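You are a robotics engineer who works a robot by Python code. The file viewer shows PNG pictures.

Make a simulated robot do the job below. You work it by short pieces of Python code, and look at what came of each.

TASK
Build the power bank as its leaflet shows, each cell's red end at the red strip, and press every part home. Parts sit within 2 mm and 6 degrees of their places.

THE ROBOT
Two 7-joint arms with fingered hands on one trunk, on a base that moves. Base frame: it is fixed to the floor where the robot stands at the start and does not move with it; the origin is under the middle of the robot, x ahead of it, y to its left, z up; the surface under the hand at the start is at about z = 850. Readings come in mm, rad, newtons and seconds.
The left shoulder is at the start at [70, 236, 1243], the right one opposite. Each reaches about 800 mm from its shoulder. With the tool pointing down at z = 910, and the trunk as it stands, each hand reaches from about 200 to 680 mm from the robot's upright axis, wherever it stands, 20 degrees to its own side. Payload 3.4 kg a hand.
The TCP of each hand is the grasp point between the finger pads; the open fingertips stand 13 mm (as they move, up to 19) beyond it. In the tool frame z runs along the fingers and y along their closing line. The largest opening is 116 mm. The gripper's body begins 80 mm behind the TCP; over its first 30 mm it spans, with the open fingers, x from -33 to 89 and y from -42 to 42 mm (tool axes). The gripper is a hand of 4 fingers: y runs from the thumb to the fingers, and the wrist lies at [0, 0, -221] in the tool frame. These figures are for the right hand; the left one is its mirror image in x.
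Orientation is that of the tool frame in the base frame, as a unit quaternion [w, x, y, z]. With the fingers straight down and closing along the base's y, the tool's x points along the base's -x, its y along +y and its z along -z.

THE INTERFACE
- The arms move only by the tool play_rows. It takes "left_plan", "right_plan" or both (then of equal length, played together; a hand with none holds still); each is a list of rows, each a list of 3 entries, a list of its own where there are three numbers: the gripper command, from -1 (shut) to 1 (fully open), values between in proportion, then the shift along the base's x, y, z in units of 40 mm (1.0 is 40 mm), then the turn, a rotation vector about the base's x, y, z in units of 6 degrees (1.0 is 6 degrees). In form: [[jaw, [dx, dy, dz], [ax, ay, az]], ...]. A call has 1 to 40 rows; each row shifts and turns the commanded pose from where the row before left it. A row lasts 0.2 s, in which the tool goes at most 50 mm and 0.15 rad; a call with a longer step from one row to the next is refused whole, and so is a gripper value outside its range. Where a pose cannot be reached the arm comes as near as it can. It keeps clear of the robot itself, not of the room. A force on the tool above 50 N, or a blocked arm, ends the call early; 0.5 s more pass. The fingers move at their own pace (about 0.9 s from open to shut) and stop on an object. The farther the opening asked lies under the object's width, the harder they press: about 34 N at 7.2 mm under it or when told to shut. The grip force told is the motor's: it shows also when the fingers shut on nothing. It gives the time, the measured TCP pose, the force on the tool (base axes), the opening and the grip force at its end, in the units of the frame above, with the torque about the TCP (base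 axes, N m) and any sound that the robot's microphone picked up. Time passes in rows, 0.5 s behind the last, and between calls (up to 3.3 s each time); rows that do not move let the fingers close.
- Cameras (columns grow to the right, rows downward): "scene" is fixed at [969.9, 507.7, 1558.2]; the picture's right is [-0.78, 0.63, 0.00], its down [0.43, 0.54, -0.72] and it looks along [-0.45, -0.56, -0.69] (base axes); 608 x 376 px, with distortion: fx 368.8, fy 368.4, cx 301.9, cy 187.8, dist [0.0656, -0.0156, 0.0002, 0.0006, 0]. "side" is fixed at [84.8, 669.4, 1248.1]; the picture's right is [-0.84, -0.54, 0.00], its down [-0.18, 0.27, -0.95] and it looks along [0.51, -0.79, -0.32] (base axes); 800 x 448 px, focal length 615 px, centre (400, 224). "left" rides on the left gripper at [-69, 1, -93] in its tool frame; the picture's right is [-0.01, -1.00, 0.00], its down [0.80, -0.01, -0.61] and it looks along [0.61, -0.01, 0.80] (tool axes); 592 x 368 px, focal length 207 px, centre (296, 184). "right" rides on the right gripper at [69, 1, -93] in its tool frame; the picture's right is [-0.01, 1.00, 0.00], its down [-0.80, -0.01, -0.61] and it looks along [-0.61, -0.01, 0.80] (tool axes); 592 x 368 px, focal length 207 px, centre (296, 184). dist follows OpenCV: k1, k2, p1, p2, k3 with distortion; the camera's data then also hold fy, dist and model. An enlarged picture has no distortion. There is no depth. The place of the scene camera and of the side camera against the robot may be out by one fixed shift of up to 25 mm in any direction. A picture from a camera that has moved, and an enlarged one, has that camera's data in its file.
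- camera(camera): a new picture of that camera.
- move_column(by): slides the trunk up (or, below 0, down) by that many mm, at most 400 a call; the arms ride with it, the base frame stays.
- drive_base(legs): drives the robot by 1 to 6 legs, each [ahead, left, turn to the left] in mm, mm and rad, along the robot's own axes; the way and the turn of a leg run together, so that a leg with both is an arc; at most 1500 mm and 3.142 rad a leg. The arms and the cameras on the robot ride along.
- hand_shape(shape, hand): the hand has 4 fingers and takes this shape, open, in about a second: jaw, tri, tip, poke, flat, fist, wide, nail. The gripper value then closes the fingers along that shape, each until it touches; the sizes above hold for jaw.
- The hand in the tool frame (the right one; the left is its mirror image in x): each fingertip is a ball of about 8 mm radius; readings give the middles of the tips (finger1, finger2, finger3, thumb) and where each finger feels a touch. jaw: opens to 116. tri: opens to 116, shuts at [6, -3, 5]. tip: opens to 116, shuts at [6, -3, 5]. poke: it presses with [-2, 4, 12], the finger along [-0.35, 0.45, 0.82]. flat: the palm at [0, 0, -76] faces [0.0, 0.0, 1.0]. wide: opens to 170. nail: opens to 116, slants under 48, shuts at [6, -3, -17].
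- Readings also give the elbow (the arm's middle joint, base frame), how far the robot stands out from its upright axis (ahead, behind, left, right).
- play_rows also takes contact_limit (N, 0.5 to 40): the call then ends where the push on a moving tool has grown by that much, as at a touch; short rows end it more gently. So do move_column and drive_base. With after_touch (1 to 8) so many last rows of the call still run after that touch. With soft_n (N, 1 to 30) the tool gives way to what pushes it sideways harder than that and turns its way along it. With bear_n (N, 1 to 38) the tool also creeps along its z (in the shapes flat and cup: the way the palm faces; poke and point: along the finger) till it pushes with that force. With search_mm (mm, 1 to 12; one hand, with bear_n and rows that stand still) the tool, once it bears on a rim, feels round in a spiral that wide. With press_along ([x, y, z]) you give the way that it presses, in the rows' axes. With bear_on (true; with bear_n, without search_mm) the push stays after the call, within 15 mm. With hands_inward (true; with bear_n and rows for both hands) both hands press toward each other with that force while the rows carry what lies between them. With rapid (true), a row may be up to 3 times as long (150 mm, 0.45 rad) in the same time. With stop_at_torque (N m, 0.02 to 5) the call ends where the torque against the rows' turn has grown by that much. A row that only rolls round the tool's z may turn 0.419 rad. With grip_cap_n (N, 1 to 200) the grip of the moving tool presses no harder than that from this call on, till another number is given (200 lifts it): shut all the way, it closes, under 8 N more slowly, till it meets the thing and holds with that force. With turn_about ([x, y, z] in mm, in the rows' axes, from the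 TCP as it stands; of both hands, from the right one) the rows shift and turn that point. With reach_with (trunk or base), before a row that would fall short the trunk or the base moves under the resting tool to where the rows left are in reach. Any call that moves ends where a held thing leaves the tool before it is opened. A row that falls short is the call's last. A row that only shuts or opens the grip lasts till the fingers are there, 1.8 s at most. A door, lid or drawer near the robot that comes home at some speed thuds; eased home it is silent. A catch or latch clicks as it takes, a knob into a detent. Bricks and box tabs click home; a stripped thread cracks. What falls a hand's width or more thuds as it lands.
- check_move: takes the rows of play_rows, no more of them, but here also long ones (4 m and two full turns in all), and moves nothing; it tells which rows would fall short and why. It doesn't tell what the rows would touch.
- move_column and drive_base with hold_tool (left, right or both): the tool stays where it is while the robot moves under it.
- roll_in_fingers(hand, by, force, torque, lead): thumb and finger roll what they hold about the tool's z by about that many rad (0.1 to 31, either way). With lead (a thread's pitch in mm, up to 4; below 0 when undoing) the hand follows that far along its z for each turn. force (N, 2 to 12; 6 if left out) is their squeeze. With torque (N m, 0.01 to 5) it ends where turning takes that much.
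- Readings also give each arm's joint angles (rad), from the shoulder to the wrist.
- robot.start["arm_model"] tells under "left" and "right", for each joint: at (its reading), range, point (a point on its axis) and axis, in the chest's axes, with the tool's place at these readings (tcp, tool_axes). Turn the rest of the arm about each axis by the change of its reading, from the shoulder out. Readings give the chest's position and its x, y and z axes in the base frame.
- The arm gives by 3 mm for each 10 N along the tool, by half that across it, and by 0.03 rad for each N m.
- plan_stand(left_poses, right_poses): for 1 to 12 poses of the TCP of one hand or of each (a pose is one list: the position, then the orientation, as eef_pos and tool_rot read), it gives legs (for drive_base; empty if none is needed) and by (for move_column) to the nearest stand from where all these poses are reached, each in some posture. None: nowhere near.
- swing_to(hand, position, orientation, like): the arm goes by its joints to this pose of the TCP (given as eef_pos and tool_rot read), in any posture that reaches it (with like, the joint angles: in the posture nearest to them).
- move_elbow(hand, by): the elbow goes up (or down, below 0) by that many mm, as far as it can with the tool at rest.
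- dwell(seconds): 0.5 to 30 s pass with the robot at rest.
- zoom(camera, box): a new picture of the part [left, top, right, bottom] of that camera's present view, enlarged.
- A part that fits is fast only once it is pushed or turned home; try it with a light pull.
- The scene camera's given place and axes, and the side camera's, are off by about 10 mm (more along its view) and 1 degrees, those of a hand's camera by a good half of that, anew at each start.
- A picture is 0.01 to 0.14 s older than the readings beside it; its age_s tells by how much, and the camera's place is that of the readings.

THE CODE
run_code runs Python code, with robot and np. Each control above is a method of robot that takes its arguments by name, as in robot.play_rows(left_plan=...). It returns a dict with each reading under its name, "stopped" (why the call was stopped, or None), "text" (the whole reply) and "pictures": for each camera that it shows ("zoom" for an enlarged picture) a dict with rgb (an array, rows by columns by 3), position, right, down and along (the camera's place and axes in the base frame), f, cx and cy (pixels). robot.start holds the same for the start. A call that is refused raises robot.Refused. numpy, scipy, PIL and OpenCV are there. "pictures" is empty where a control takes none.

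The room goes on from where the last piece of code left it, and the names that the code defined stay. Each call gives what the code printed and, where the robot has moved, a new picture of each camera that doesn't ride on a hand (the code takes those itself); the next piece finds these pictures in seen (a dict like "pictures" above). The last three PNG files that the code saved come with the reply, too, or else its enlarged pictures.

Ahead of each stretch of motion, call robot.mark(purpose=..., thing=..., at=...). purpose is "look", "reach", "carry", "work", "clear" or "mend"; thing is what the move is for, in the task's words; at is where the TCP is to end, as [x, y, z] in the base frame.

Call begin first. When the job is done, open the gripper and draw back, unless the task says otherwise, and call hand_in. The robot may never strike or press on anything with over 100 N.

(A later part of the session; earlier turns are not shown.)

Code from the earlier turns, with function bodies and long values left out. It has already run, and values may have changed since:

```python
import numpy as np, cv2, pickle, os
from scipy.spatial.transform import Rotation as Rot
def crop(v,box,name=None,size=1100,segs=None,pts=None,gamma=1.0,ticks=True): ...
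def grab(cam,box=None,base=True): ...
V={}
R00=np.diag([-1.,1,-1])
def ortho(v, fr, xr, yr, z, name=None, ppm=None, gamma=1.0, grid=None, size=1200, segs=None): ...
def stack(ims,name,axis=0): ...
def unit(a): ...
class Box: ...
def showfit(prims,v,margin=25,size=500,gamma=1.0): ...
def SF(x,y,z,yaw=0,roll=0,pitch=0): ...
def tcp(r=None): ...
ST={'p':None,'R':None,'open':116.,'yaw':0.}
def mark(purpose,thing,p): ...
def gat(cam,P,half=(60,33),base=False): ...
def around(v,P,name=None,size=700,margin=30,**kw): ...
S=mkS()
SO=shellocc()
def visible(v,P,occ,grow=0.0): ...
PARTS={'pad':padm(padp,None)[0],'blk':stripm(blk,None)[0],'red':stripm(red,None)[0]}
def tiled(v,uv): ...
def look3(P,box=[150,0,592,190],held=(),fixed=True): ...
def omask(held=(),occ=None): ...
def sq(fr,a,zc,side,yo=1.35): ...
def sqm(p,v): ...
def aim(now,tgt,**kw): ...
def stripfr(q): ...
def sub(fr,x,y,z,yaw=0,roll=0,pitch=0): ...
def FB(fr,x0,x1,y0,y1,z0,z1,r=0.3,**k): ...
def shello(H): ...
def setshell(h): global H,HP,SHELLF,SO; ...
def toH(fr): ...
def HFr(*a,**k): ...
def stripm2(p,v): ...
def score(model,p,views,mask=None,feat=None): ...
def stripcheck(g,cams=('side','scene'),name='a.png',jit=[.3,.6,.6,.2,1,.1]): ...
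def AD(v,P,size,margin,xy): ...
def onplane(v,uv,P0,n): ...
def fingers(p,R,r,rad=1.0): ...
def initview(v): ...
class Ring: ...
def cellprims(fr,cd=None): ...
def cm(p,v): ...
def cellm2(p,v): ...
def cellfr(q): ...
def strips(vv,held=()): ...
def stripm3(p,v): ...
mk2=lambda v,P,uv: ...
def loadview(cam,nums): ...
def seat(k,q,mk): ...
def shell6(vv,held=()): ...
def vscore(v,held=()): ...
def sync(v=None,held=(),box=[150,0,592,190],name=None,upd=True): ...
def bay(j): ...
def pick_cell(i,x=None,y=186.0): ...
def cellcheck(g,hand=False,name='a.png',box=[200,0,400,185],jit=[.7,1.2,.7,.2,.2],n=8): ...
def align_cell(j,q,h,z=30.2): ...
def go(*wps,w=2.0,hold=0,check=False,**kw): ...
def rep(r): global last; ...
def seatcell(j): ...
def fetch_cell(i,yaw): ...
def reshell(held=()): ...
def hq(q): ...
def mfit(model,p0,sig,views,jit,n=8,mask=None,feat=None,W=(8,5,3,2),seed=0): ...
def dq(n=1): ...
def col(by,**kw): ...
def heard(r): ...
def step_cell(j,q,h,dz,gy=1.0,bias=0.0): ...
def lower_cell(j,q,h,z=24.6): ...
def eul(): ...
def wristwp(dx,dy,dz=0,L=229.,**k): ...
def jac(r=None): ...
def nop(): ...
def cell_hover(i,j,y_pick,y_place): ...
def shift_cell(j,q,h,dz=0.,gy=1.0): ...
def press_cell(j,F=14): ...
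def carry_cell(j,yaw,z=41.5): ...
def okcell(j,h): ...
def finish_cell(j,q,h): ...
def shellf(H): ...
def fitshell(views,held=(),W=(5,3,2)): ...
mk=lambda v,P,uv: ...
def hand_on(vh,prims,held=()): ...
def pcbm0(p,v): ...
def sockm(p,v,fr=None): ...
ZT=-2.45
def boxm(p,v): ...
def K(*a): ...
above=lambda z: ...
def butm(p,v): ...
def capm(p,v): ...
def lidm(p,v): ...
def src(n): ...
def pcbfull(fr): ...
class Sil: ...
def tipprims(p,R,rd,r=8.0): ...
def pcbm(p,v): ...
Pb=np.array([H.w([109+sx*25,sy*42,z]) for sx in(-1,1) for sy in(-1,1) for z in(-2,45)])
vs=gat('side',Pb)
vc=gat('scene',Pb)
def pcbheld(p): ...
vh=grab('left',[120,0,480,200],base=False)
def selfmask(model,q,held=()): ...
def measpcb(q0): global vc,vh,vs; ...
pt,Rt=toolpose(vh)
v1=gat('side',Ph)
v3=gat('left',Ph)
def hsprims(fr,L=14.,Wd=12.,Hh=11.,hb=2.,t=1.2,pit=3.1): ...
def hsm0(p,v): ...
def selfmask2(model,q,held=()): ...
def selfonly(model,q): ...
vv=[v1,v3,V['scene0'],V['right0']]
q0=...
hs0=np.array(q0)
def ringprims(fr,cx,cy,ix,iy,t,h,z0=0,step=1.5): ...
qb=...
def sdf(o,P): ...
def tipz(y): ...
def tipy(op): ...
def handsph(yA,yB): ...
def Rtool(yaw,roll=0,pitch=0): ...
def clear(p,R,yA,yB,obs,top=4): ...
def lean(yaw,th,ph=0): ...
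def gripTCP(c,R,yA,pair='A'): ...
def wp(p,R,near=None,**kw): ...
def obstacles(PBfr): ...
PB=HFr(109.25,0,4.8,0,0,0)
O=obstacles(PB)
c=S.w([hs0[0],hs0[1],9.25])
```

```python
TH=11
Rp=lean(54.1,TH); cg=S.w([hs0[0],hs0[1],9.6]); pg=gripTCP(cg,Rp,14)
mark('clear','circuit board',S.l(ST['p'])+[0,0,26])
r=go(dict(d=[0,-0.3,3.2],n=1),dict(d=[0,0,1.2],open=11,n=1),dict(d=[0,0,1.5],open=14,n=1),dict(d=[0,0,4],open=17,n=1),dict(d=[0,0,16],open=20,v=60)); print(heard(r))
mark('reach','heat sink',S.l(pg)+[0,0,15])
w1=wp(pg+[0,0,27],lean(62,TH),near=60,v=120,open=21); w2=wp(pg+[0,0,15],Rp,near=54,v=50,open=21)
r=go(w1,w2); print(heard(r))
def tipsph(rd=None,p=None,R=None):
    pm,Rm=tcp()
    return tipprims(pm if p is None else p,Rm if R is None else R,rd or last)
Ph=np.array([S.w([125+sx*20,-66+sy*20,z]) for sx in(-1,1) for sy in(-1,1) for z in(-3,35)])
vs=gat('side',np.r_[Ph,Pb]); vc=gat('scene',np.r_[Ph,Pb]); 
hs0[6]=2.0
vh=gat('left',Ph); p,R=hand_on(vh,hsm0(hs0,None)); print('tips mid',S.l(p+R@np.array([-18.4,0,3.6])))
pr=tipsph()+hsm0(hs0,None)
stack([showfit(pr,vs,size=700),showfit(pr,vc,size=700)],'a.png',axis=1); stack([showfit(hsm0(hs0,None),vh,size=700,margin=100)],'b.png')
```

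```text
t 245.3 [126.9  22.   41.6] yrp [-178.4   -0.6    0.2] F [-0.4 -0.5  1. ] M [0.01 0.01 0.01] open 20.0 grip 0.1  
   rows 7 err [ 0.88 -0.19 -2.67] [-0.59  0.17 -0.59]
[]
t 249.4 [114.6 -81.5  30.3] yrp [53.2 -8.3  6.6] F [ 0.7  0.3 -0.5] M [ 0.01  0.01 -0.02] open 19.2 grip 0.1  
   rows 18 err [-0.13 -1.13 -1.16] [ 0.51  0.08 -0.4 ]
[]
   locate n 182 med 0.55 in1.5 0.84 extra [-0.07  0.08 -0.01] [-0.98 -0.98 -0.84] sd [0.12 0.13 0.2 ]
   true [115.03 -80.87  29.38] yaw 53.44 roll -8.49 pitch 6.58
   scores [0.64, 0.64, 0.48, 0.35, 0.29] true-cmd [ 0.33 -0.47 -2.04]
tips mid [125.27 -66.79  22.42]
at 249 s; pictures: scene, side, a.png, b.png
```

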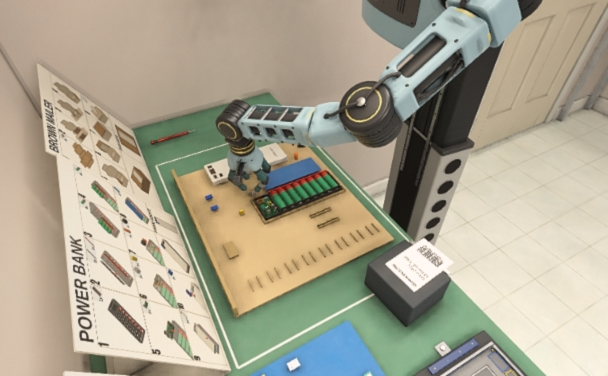

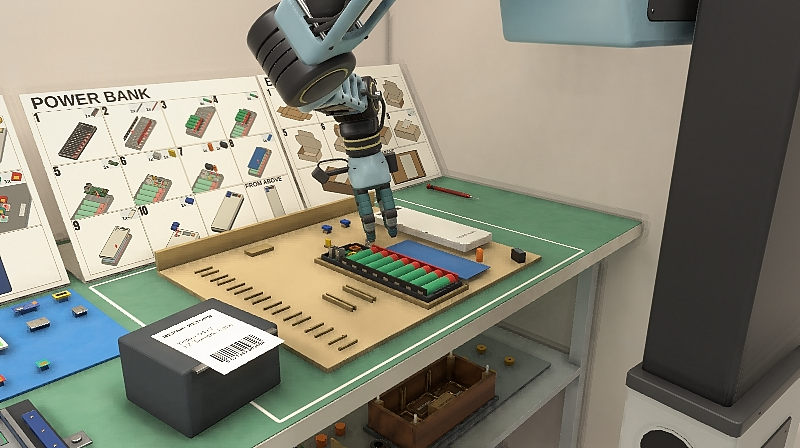

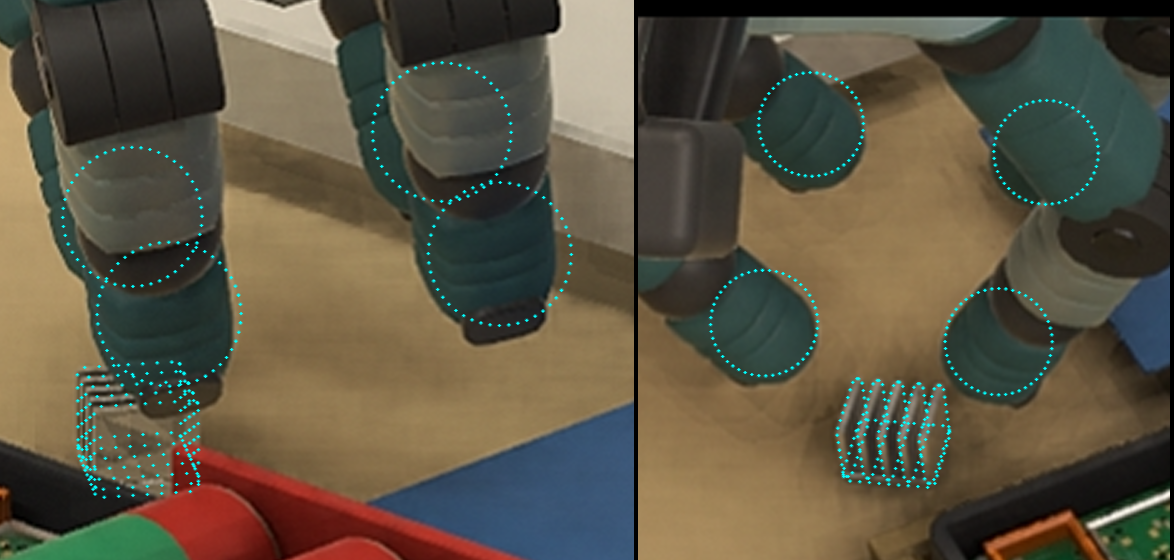

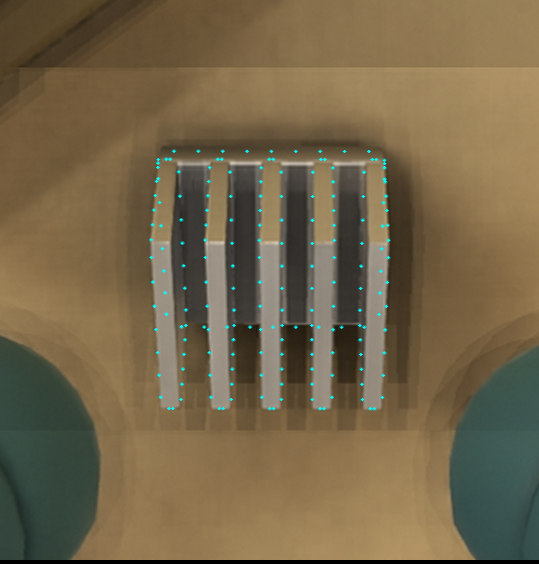

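```python
vv=reshell(); print(HP)
vh2=grab('left',[60,0,380,130],base=False); vh2.read=last; vh2.extra=vh.extra.copy()
try: sync(vh2,upd=False,name='c.png')
except Exception as e: print('fail',e); vh2.extra=vh.extra.copy()
q0=[109.25,0,4.8,0,0,0]
qb=mfit(pcbm,q0,[1,1,1,1,.3,.3],[vs,vc],[.4,.4,.4,.2,0,0],n=10,mask=selfmask(pcbm,q0),W=(4,3,2))
qb=mfit(pcbm,qb,[1,1,1,1,.3,.3],[vs,vc,vh2],[.4,.4,.4,.2,0,0],n=10,mask=selfmask(pcbm,q0),W=(4,3,2))
pr=pcbm(qb,None)
stack([showfit(pr,vs,size=700),showfit(pr,vc,size=700)],'a.png',axis=1); stack([showfit(pr,vh2,size=1200)],'b.png')
```

```text
score 0.81 (4 of 4) fit [-0.3, -0.4, 0.0] [('side', 144, 0.27), ('scene', 174, 0.26)]
[-0.3 -0.4  0. ]
   locate n 29 med 0.85 in1.5 0.72 extra [-0.06 -3.61  0.01] [ 0.84 -1.69  8.83] sd [0.39 0.16 0.44]
   true [106.76 -82.89  22.58] yaw 50.84 roll -6.71 pitch 8.90
   scores [0.55, 0.47, 0.46, 0.43, 0.42, 0.41, 0.31] true-cmd [-7.95 -2.49 -8.84] [ 1.8   2.02 -2.99]
score 0.71 (10 of 10) fit [109.2, 0.04, 5.35, 0.55, 0.83, -0.41] [('side', 130, 0.56), ('scene', 185, 0.29)]
score 0.58 (4 of 10) fit [109.13, 0.13, 5.41, 0.53, 0.74, -0.31] [('side', 130, 0.54), ('scene', 187, 0.27), ('left', 112, 1.04)]
at 249 s; pictures: c.png, a.png, b.png
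```

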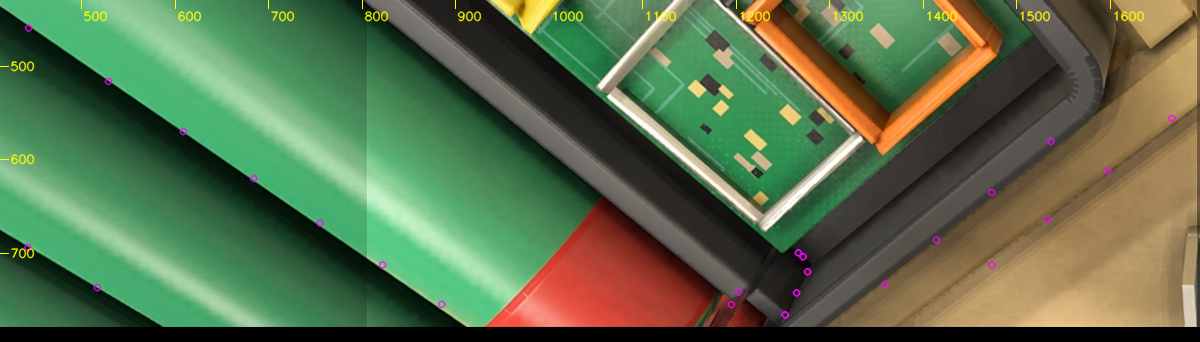

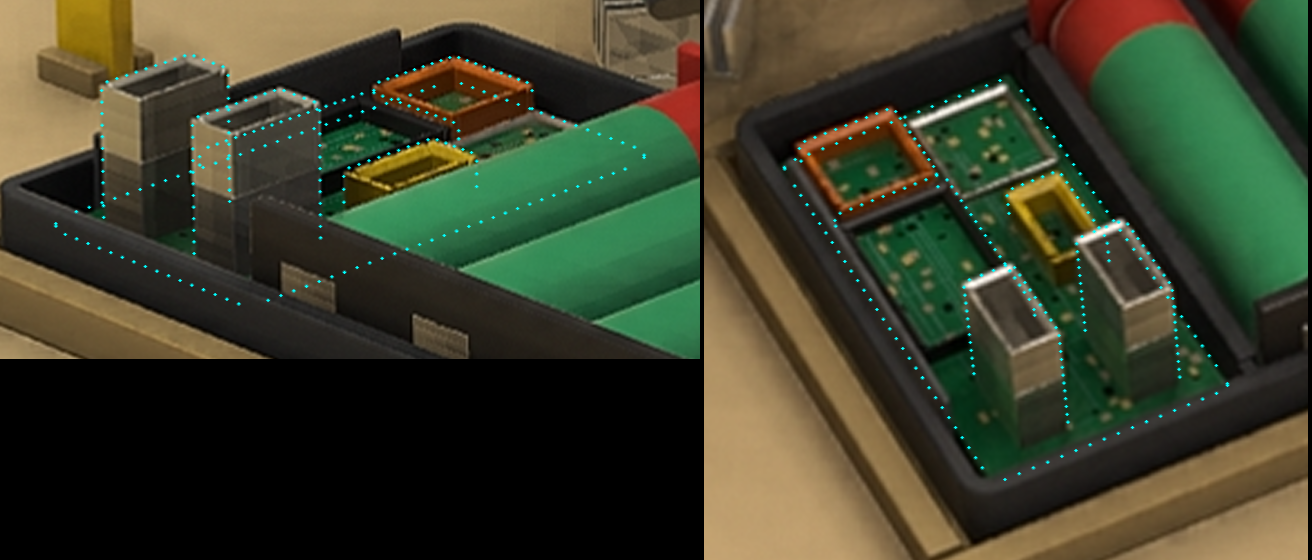

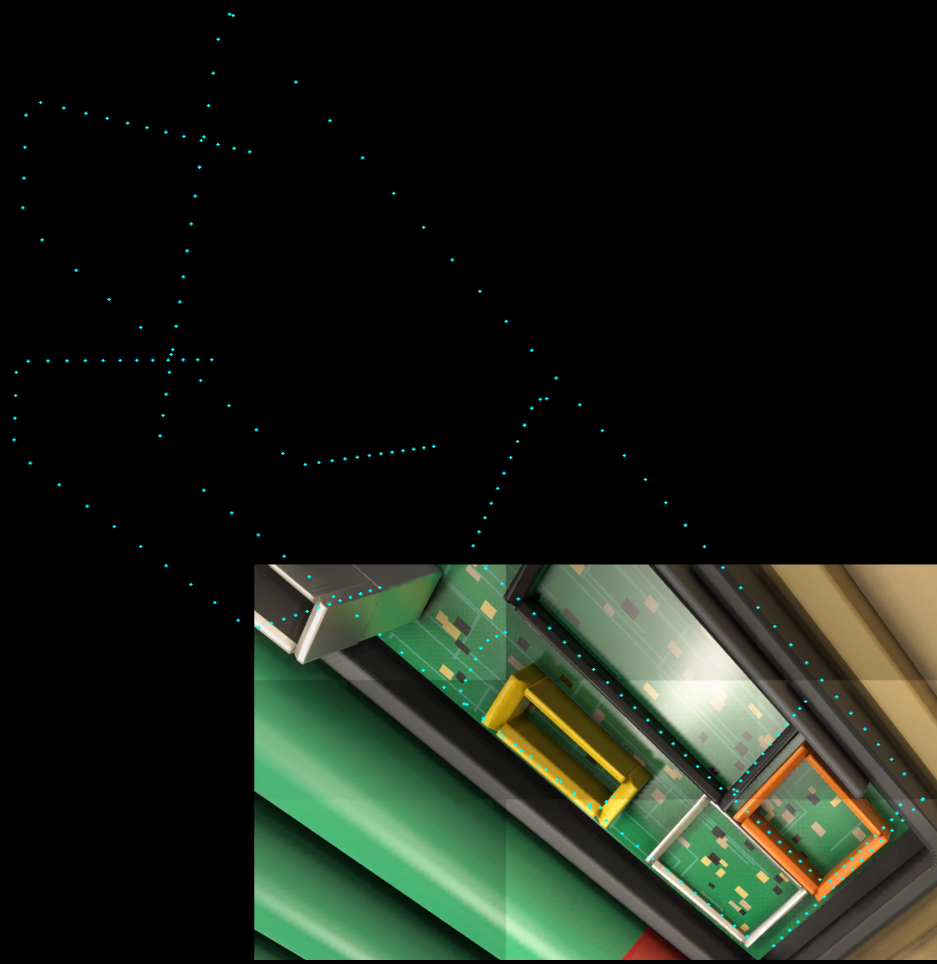

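```python
def ringout(p,v,z0=5.0):
    cx,cy,ox,oy,t,zt=p
    return ringprims(H,cx,cy,ox-t,oy-t,t,zt,z0=z0,step=1.2)
class TopRing:
    """outer top rectangle + inner top rectangle as line features"""
    pass
RG={'usb1':[101.25,23,3.5,7,0.7,23.3],'usb2':[117.25,23,3.5,7,0.7,23.3],'yel':[100.35,-1,3.9,7.4,0.8,10.3],'dsock':[117.3,-3.6,8,14.2,0.8,8.2],'org':[117.3,-24.4,7,7,0.8,9.4],'hs':[101.25,-22,7.2,8.2,0.8,6.6]}
def rect(fr,cx,cy,hx,hy,z,m=0.8):
    c=[fr.w([cx+a*hx,cy+b*hy,z]) for a,b in((-1,-1),(1,-1),(1,1),(-1,1))]
    return [(c[i]+m*unit(c[(i+1)%4]-c[i]),c[(i+1)%4]-m*unit(c[(i+1)%4]-c[i])) for i in range(4)]
vh2.extra=vh.extra.copy()
def topview(v,z,ppm=14): return ortho(v,H,(88,132),(-38,36),z,ppm=ppm,grid=2)
stack([topview(vc,6.4),topview(vh2,6.4)],'a.png',axis=1)
stack([topview(vc,9.6),topview(vh2,9.6)],'b.png',axis=1)
```

```text
at 249 s; pictures: a.png, b.png
```

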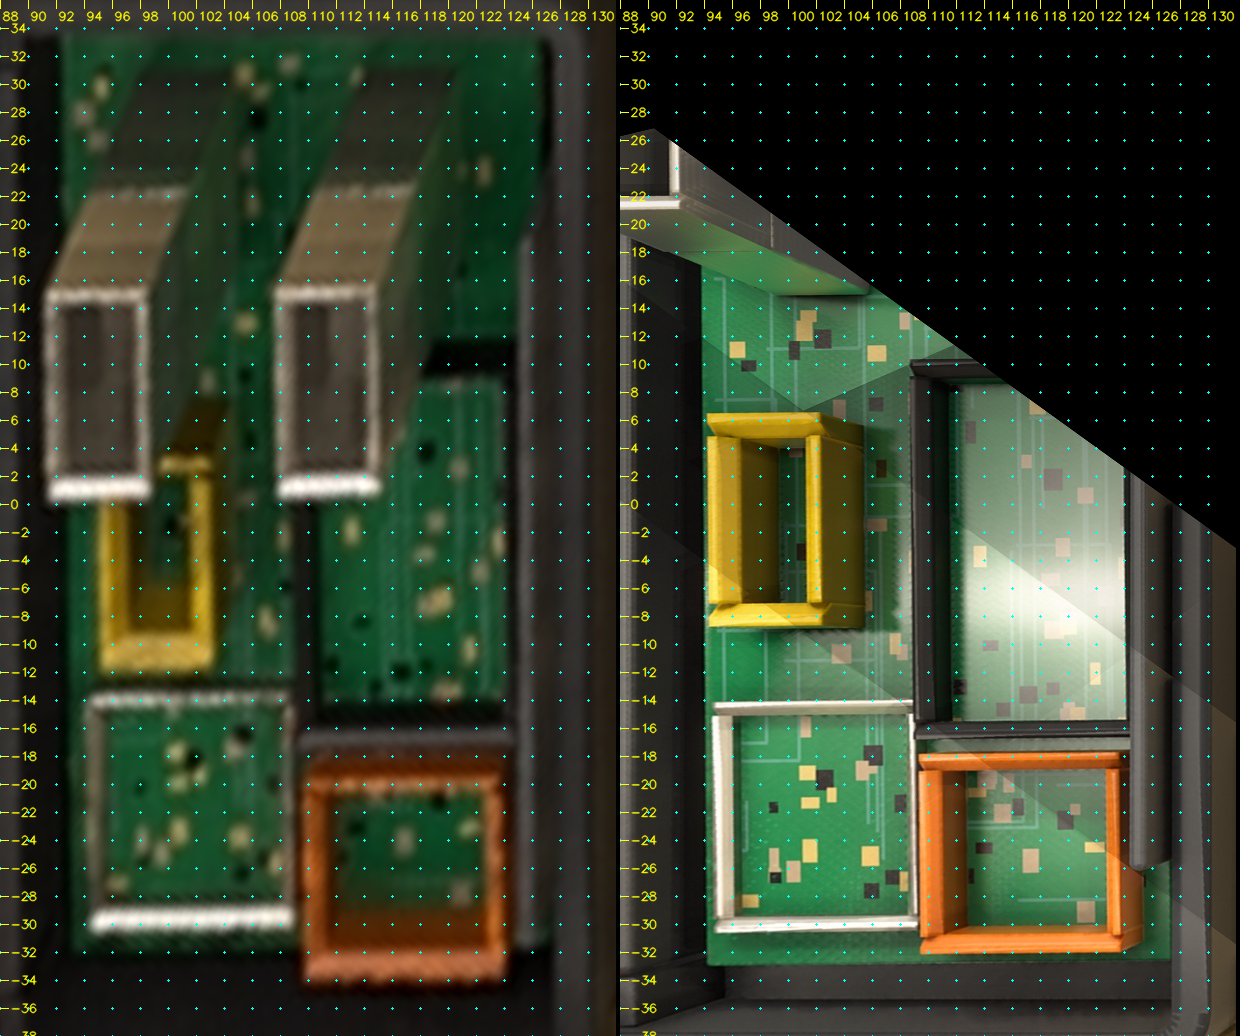

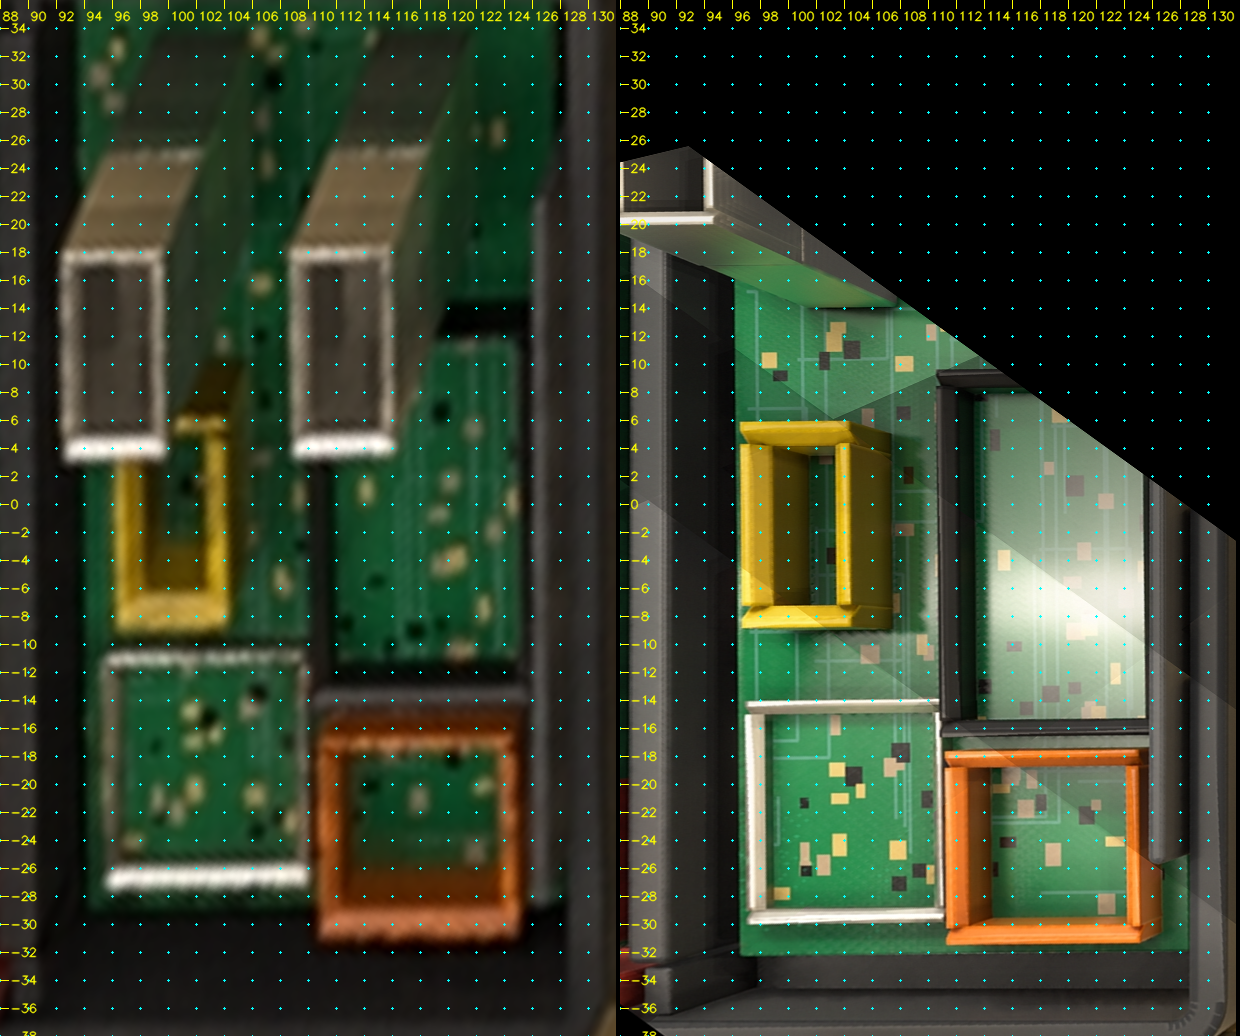

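```python
PB=HFr(109.25,0,4.8,0,0,0); O=obstacles(PB)
d=np.array([125.04,-66.13,9.7])-np.array([125.27,-66.79,22.42])
mark('reach','heat sink',S.l(ST['p'])+d)
r=go(dict(d=[d[0],d[1],-2],open=23.5,n=1),dict(d=[0,0,d[2]+2],v=25),contact_limit=4); print(heard(r))
def tipmid(p,R,pair=(0,3)): return p+R@np.mean([last['left_fingertips'][i] for i in pair],0)
vs=gat('side',Ph); vc=gat('scene',Ph)
vh=gat('left',Ph); p,R=hand_on(vh,hsm0(hs0,None)); print('tips mid',S.l(tipmid(p,R)),last['left_fingertips'])
pr=tipsph(None,p,R)+hsm0(hs0,None)
stack([showfit(pr,vs,size=700),showfit(pr,vc,size=700)],'a.png',axis=1); stack([showfit(pr[:1]+pr[3:],vh,size=900,margin=30)],'b.png')
```

```text
t 250.7 [114.5 -80.2  17.6] yrp [53.  -8.4  6.8] F [-0.6 -0.4  0.2] M [ 0.02 -0.01 -0.01] open 22.6 grip 0.0  
   rows 4 err [-0.01 -0.49 -1.14] [ 0.44  0.17 -0.62]
[]
   locate n 179 med 0.39 in1.5 0.82 extra [-0.07  0.37 -0.04] [-1.51 -0.48 -0.13] sd [0.26 0.11 0.18]
   true [114.73 -80.39  16.26] yaw 53.23 roll -8.44 pitch 6.63
   scores [0.64, 0.64, 0.56, 0.39, 0.37] true-cmd [ 0.26 -0.65 -2.44]
tips mid [125.37 -66.43   7.9 ] [[-19.3, 19.0, 5.2], [19.8, 18.9, 4.5], [19.0, -20.1, 3.7], [-18.3, -19.7, 4.7]]
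at 251 s; pictures: scene, side, a.png, b.png
```

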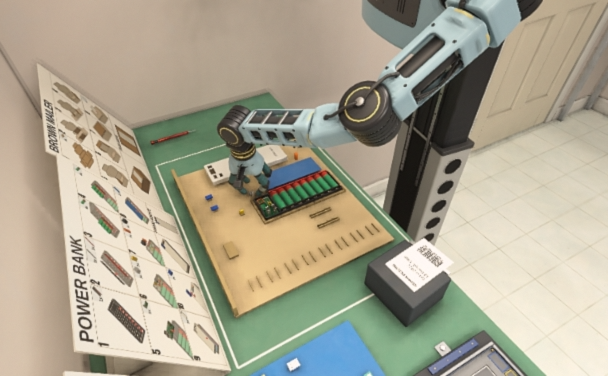

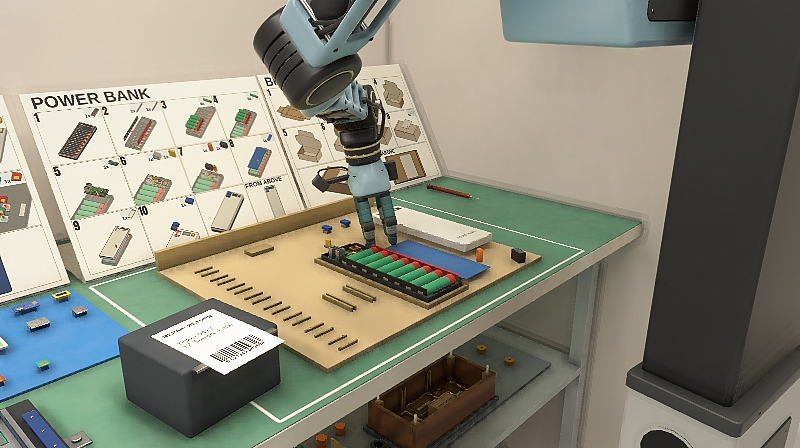

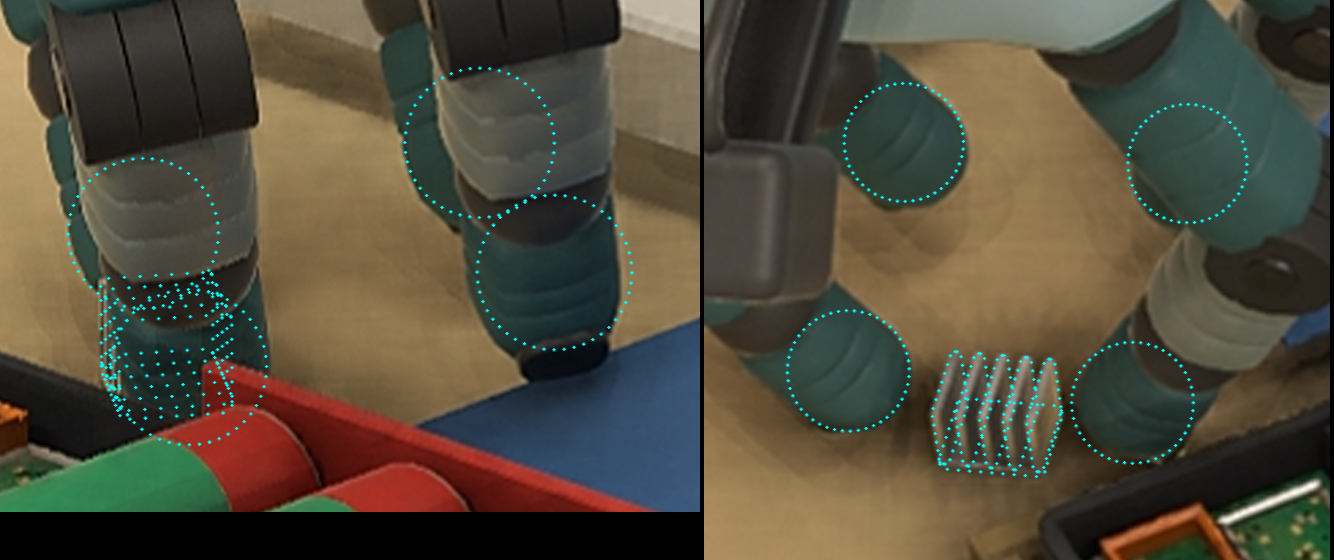

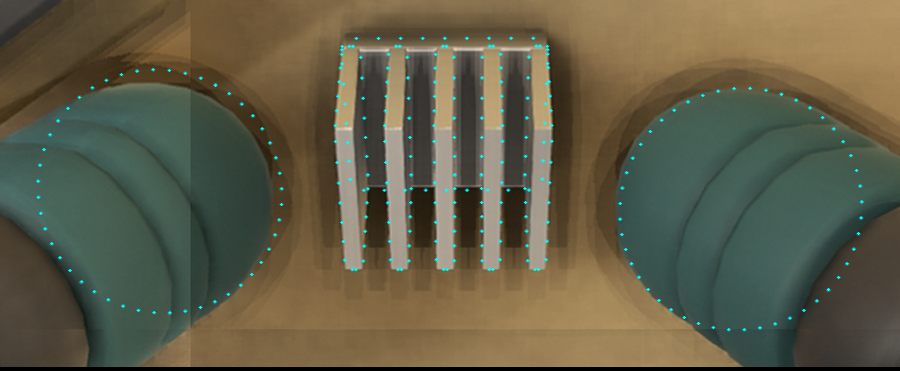

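```python
r=go(dict(d=[0,0,0],open=0,n=4),hold=2,grip_cap_n=8); print(heard(r),last['left_fingertips'],last.get('left_touch'))
vs=gat('side',Ph); vc=gat('scene',Ph); ex=vh.extra.copy()
vh=gat('left',Ph); vh.extra=ex
pr=tipsph(None,p,R)+hsm0(hs0,None)
stack([showfit(pr,vs,size=600),showfit(pr,vc,size=600)],'a.png',axis=1); stack([showfit(pr[:1]+pr[3:],vh,size=900,margin=30)],'b.png')
```

```text
t 252.7 [114.6 -80.1  17.7] yrp [52.9 -8.2  6.7] F [-0.1 -0.   0.4] M [ 0.01 -0.01  0.04] open 14.5 grip 7.9  
   rows 8 err [ 0.07 -0.37 -1.04] [ 0.59  0.11 -0.77]
[] [[-19.3, 11.6, 3.2], [19.3, 5.1, 1.3], [19.3, -6.9, 0.6], [-17.8, -13.7, 3.3]] [[-19.2, 7.6, 3.8], None, None, [-18.0, -7.0, 3.5]]
at 253 s; pictures: scene, side, a.png, b.png
```

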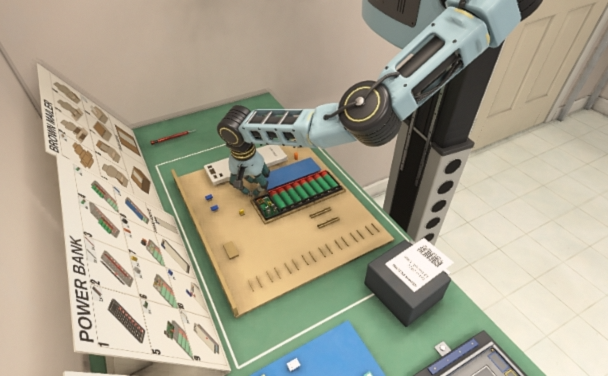

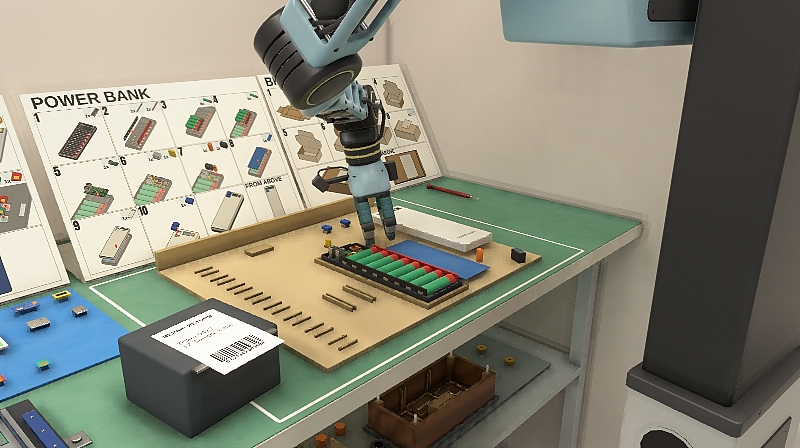

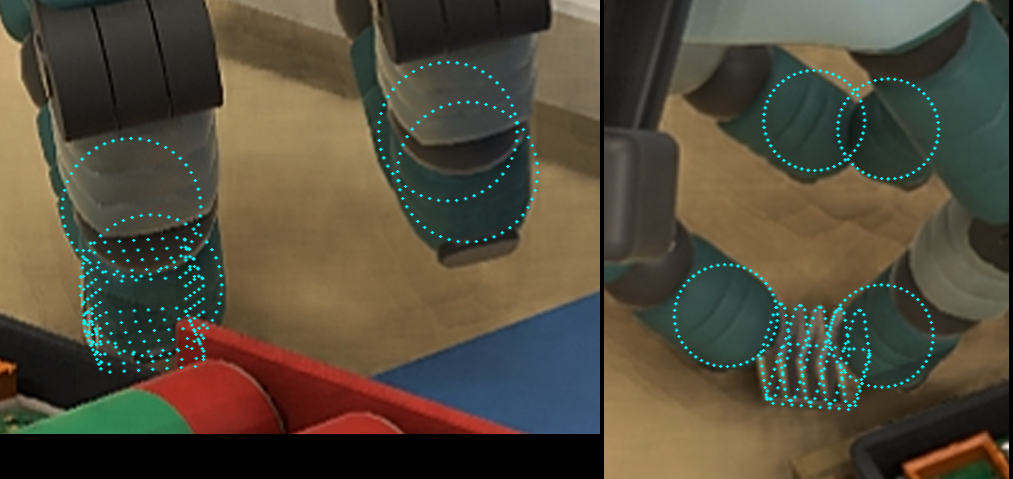

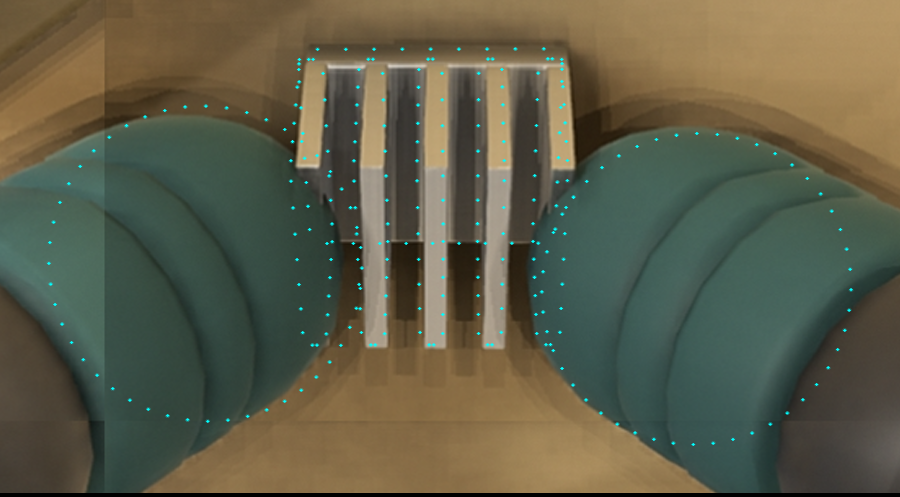

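```python
ptrue,Rtrue=p,R
hsnow=SF(hs0[0]+0.15,hs0[1]-0.15,ZT,hs0[2])
def predict(fr_old,p0,R0,p1,R1):
    dR=R1@R0.T; f=copy.copy(fr_old); f.R=dR@fr_old.R; f.o=p1+dR@(fr_old.o-p0); return f
import copy
tgt=HFr(101.25,-22,12.0,90)
a2=aim(hsnow,tgt,near=180,v=50); print(a2)
a1=aim(hsnow,HFr(103,-25,25,82),near=170,v=120)
a0=aim(hsnow,SF(123,-63,22,-25),near=60,v=100)
mark('carry','heat sink',a2['p'])
r=go(dict(d=[0,0,8],v=40),a0,a1,a2,hold=1); print(heard(r),last['left_fingertips'],last.get('left_touch'))
def hsm(p,v): return hsprims(HFr(*p[:6]),14,11.8,10.7,2,1.2,3.19)
def pcbfeat():
    out=[FB(PB,-16.93,16.93,-32.9,32.9,-1.6,0,0.2,step=2)]
    return out
def meas(model,q0,P,box=[120,0,480,200],jit=[1,1,1,1.5,1.5,1.5],hold=None,size=700):
    global vs,vc,vh
    vs=gat('side',P); vc=gat('scene',P)
    vh=grab('left',box,base=False); vh.read=last
    vv=[vs,vc]
    try:
        sync(vh,held=model(q0,None),upd=False,name='c.png'); vv.append(vh)
    except Exception as e: print('sync fail',e)
    q=mfit(model,q0,[3,3,3,4,4,4],vv,jit,n=10,mask=selfmask2(model,q0))
    q=mfit(model,q,[3,3,3,4,4,4],vv,np.array(jit)*0.35,n=6,mask=selfmask2(model,q),W=(4,3,2))
    pr=model(q,None)
    stack([showfit(pr,vs,size=size,margin=40),showfit(pr,vc,size=size,margin=40)],'a.png',axis=1); stack([showfit(pr,vh,size=1000,margin=120)],'b.png')
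    return q
q=meas(hsm,[101.25,-22,12,90,0,0],Pb)
```

```text
{'p': array([118.14, -23.18,  33.15]), 'yaw': np.float64(179.99076033513887), 'roll': np.float64(-0.0017960089036726118), 'pitch': np.float64(-10.999999855185493), 'v': 50}
t 256.7 [117.4 -23.   29.3] yrp [179.5  -0.2 -10.8] F [ 0.5 -0.5  0.1] M [-0.01  0.03 -0.04] open 13.9 grip 7.7  
   rows 19 err [-0.74  0.19 -3.89] [-0.1   0.17 -0.55]
[] [[-18.8, 12.0, 3.7], [18.9, 5.3, 2.2], [19.3, -6.9, 0.6], [-17.8, -13.7, 3.3]] [[-18.6, 6.7, 5.1], None, None, [-19.1, -6.9, 4.5]]
   locate n 205 med 0.78 in1.5 0.74 extra [-0.05  0.1   0.28] [ 0.01 -1.95  0.14] sd [0.08 0.12 0.06]
   true [117.28 -22.63  29.41] yaw 179.29 roll 0.12 pitch -10.94
   scores [0.56, 0.34, 0.28, 0.28, 0.27, 0.27, 0.12] true-cmd [-0.86  0.56 -3.74] [ 0.25  0.06 -0.67]
score 0.57 (1 of 10) fit [101.5, -21.01, 9.66, 89.36, -8.28, -3.34] [('side', 91, 0.8), ('scene', 23, 0.91), ('left', 100, 0.67)]
score 0.58 (5 of 6) fit [101.4, -21.09, 9.75, 89.05, -8.08, -2.81] [('side', 93, 0.81), ('scene', 24, 0.91), ('left', 144, 0.58)]
at 257 s; pictures: scene, side, c.png, a.png, b.png
```

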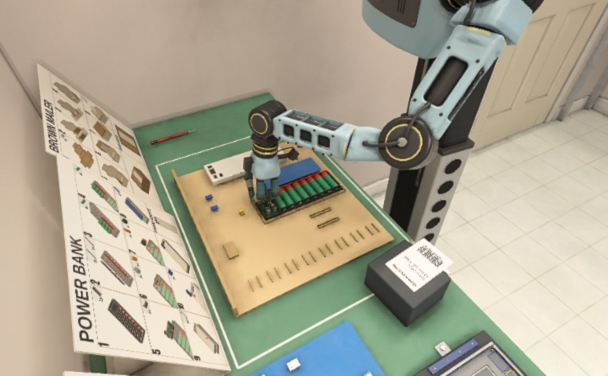

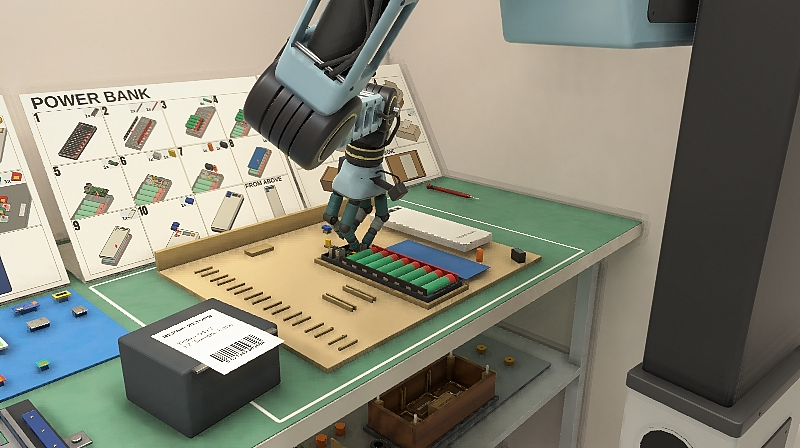

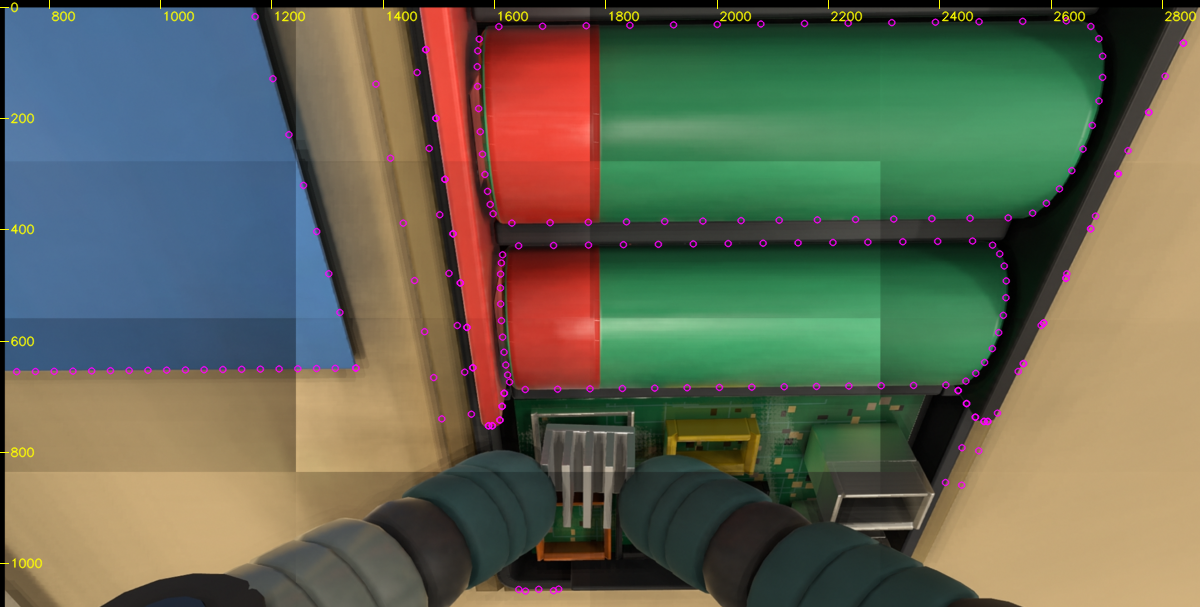

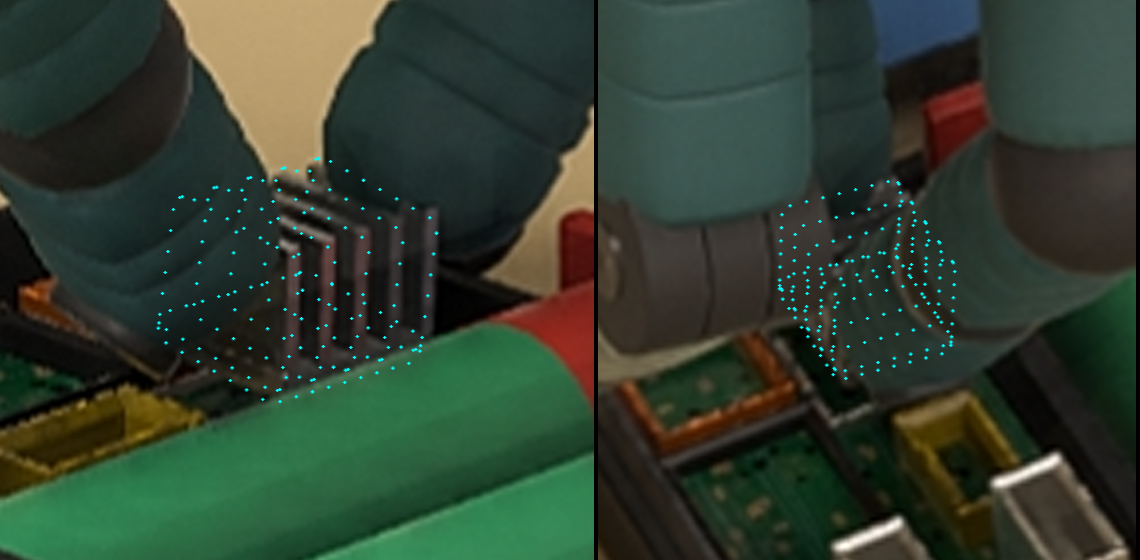

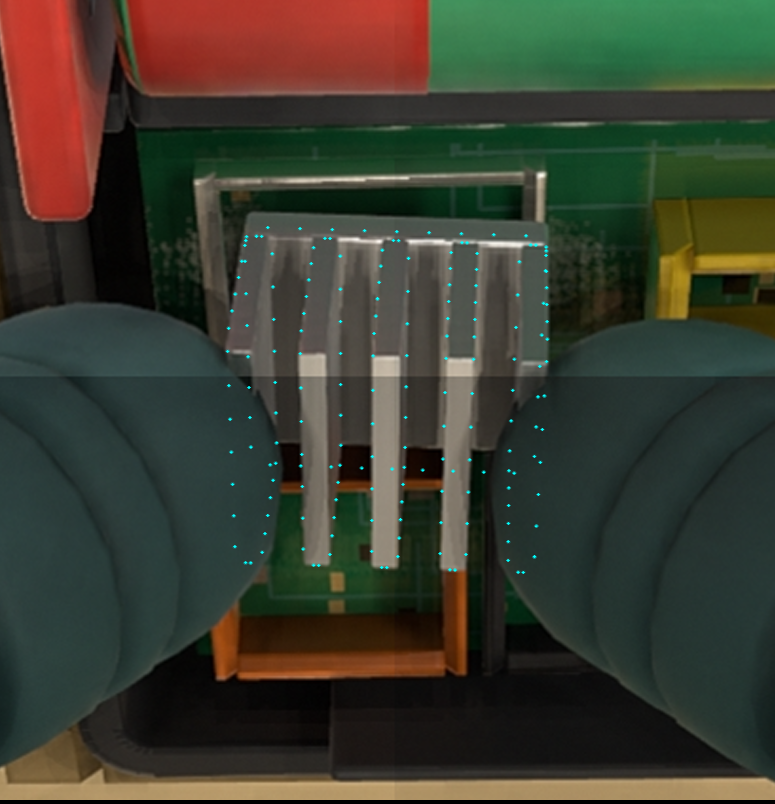

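```python
res=[]
for seed,st in enumerate([[101.4,-21,9.7,89,-8,-3],[101,-21,9,89,-6,4],[100.5,-21,8.5,89,-6,8],[101,-21,9,89,-4,0]]):
    qq=mfit(hsm,st,[3,3,3,8,8,8],[vs,vh],[.5,.5,.7,1.5,2,3],n=12,mask=selfmask2(hsm,st),seed=seed,W=(6,4,3,2))
    qq=mfit(hsm,qq,[3,3,3,8,8,8],[vs,vh],[.2,.2,.3,.5,1,1],n=5,mask=selfmask2(hsm,qq),seed=seed,W=(4,3,2))
    res.append((score(hsm,qq,[vs,vh],selfmask2(hsm,qq)),qq))
res.sort(key=lambda a:-a[0]); q=res[0][1]; print([round(a,2) for a,b in res],q)
def visshow(prims,v,size=700,margin=40,mask=None,gamma=0.7):
    c=v.pose()[0]; P=np.vstack([o.pts(c,o.plan(c))[0] for o in prims]); uv=v.proj(P); ok=mask(v,P,uv) if mask else np.ones(len(P),bool)
    return crop(v,[*(uv.min(0)-margin),*(uv.max(0)+margin)],None,size,pts=P[ok],gamma=gamma)
pr=hsm(q,None); Pq=np.array([HFr(*q).w([a*8,b*7,z]) for a in(-1,1) for b in(-1,1) for z in(-1,12)])
stack([around(vs,Pq,size=700,margin=15,gamma=0.6),showfit(pr,vs,size=700,margin=20,gamma=0.6)],'a.png',axis=1)
stack([around(vh,Pq,size=700,margin=15,gamma=0.7),showfit(pr,vh,size=700,margin=40,gamma=0.7)],'b.png',axis=1)
```

```text
score 0.64 (2 of 12) fit [100.31, -21.05, 9.65, 88.96, -1.84, -2.92] [('side', 94, 0.63), ('left', 142, 0.46)]
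score 0.64 (4 of 5) fit [100.17, -21.05, 9.82, 88.97, -1.16, -2.94] [('side', 92, 0.56), ('left', 149, 0.46)]
score 0.63 (1 of 12) fit [100.18, -21.06, 9.82, 88.94, -1.24, -2.88] [('side', 94, 0.51), ('left', 130, 0.48)]
score 0.64 (3 of 5) fit [100.16, -21.04, 9.84, 88.97, -1.01, -2.96] [('side', 91, 0.4), ('left', 149, 0.48)]
score 0.43 (2 of 12) fit [100.06, -20.06, 8.9, 88.78, -3.04, 2.45] [('side', 76, 0.58), ('left', 89, 0.83)]
score 0.50 (3 of 5) fit [100.13, -19.95, 9.66, 88.11, -5.14, 1.84] [('side', 86, 0.44), ('left', 131, 0.77)]
score 0.64 (4 of 12) fit [100.31, -21.05, 9.64, 88.96, -1.9, -2.9] [('side', 94, 0.63), ('left', 143, 0.47)]
score 0.64 (5 of 5) fit [100.17, -21.05, 9.83, 88.95, -1.13, -2.94] [('side', 93, 0.49), ('left', 149, 0.49)]
[np.float64(0.65), np.float64(0.64), np.float64(0.64), np.float64(0.5)] [100.17 -21.05   9.82  88.97  -1.16  -2.94]
at 257 s; pictures: a.png, b.png
```

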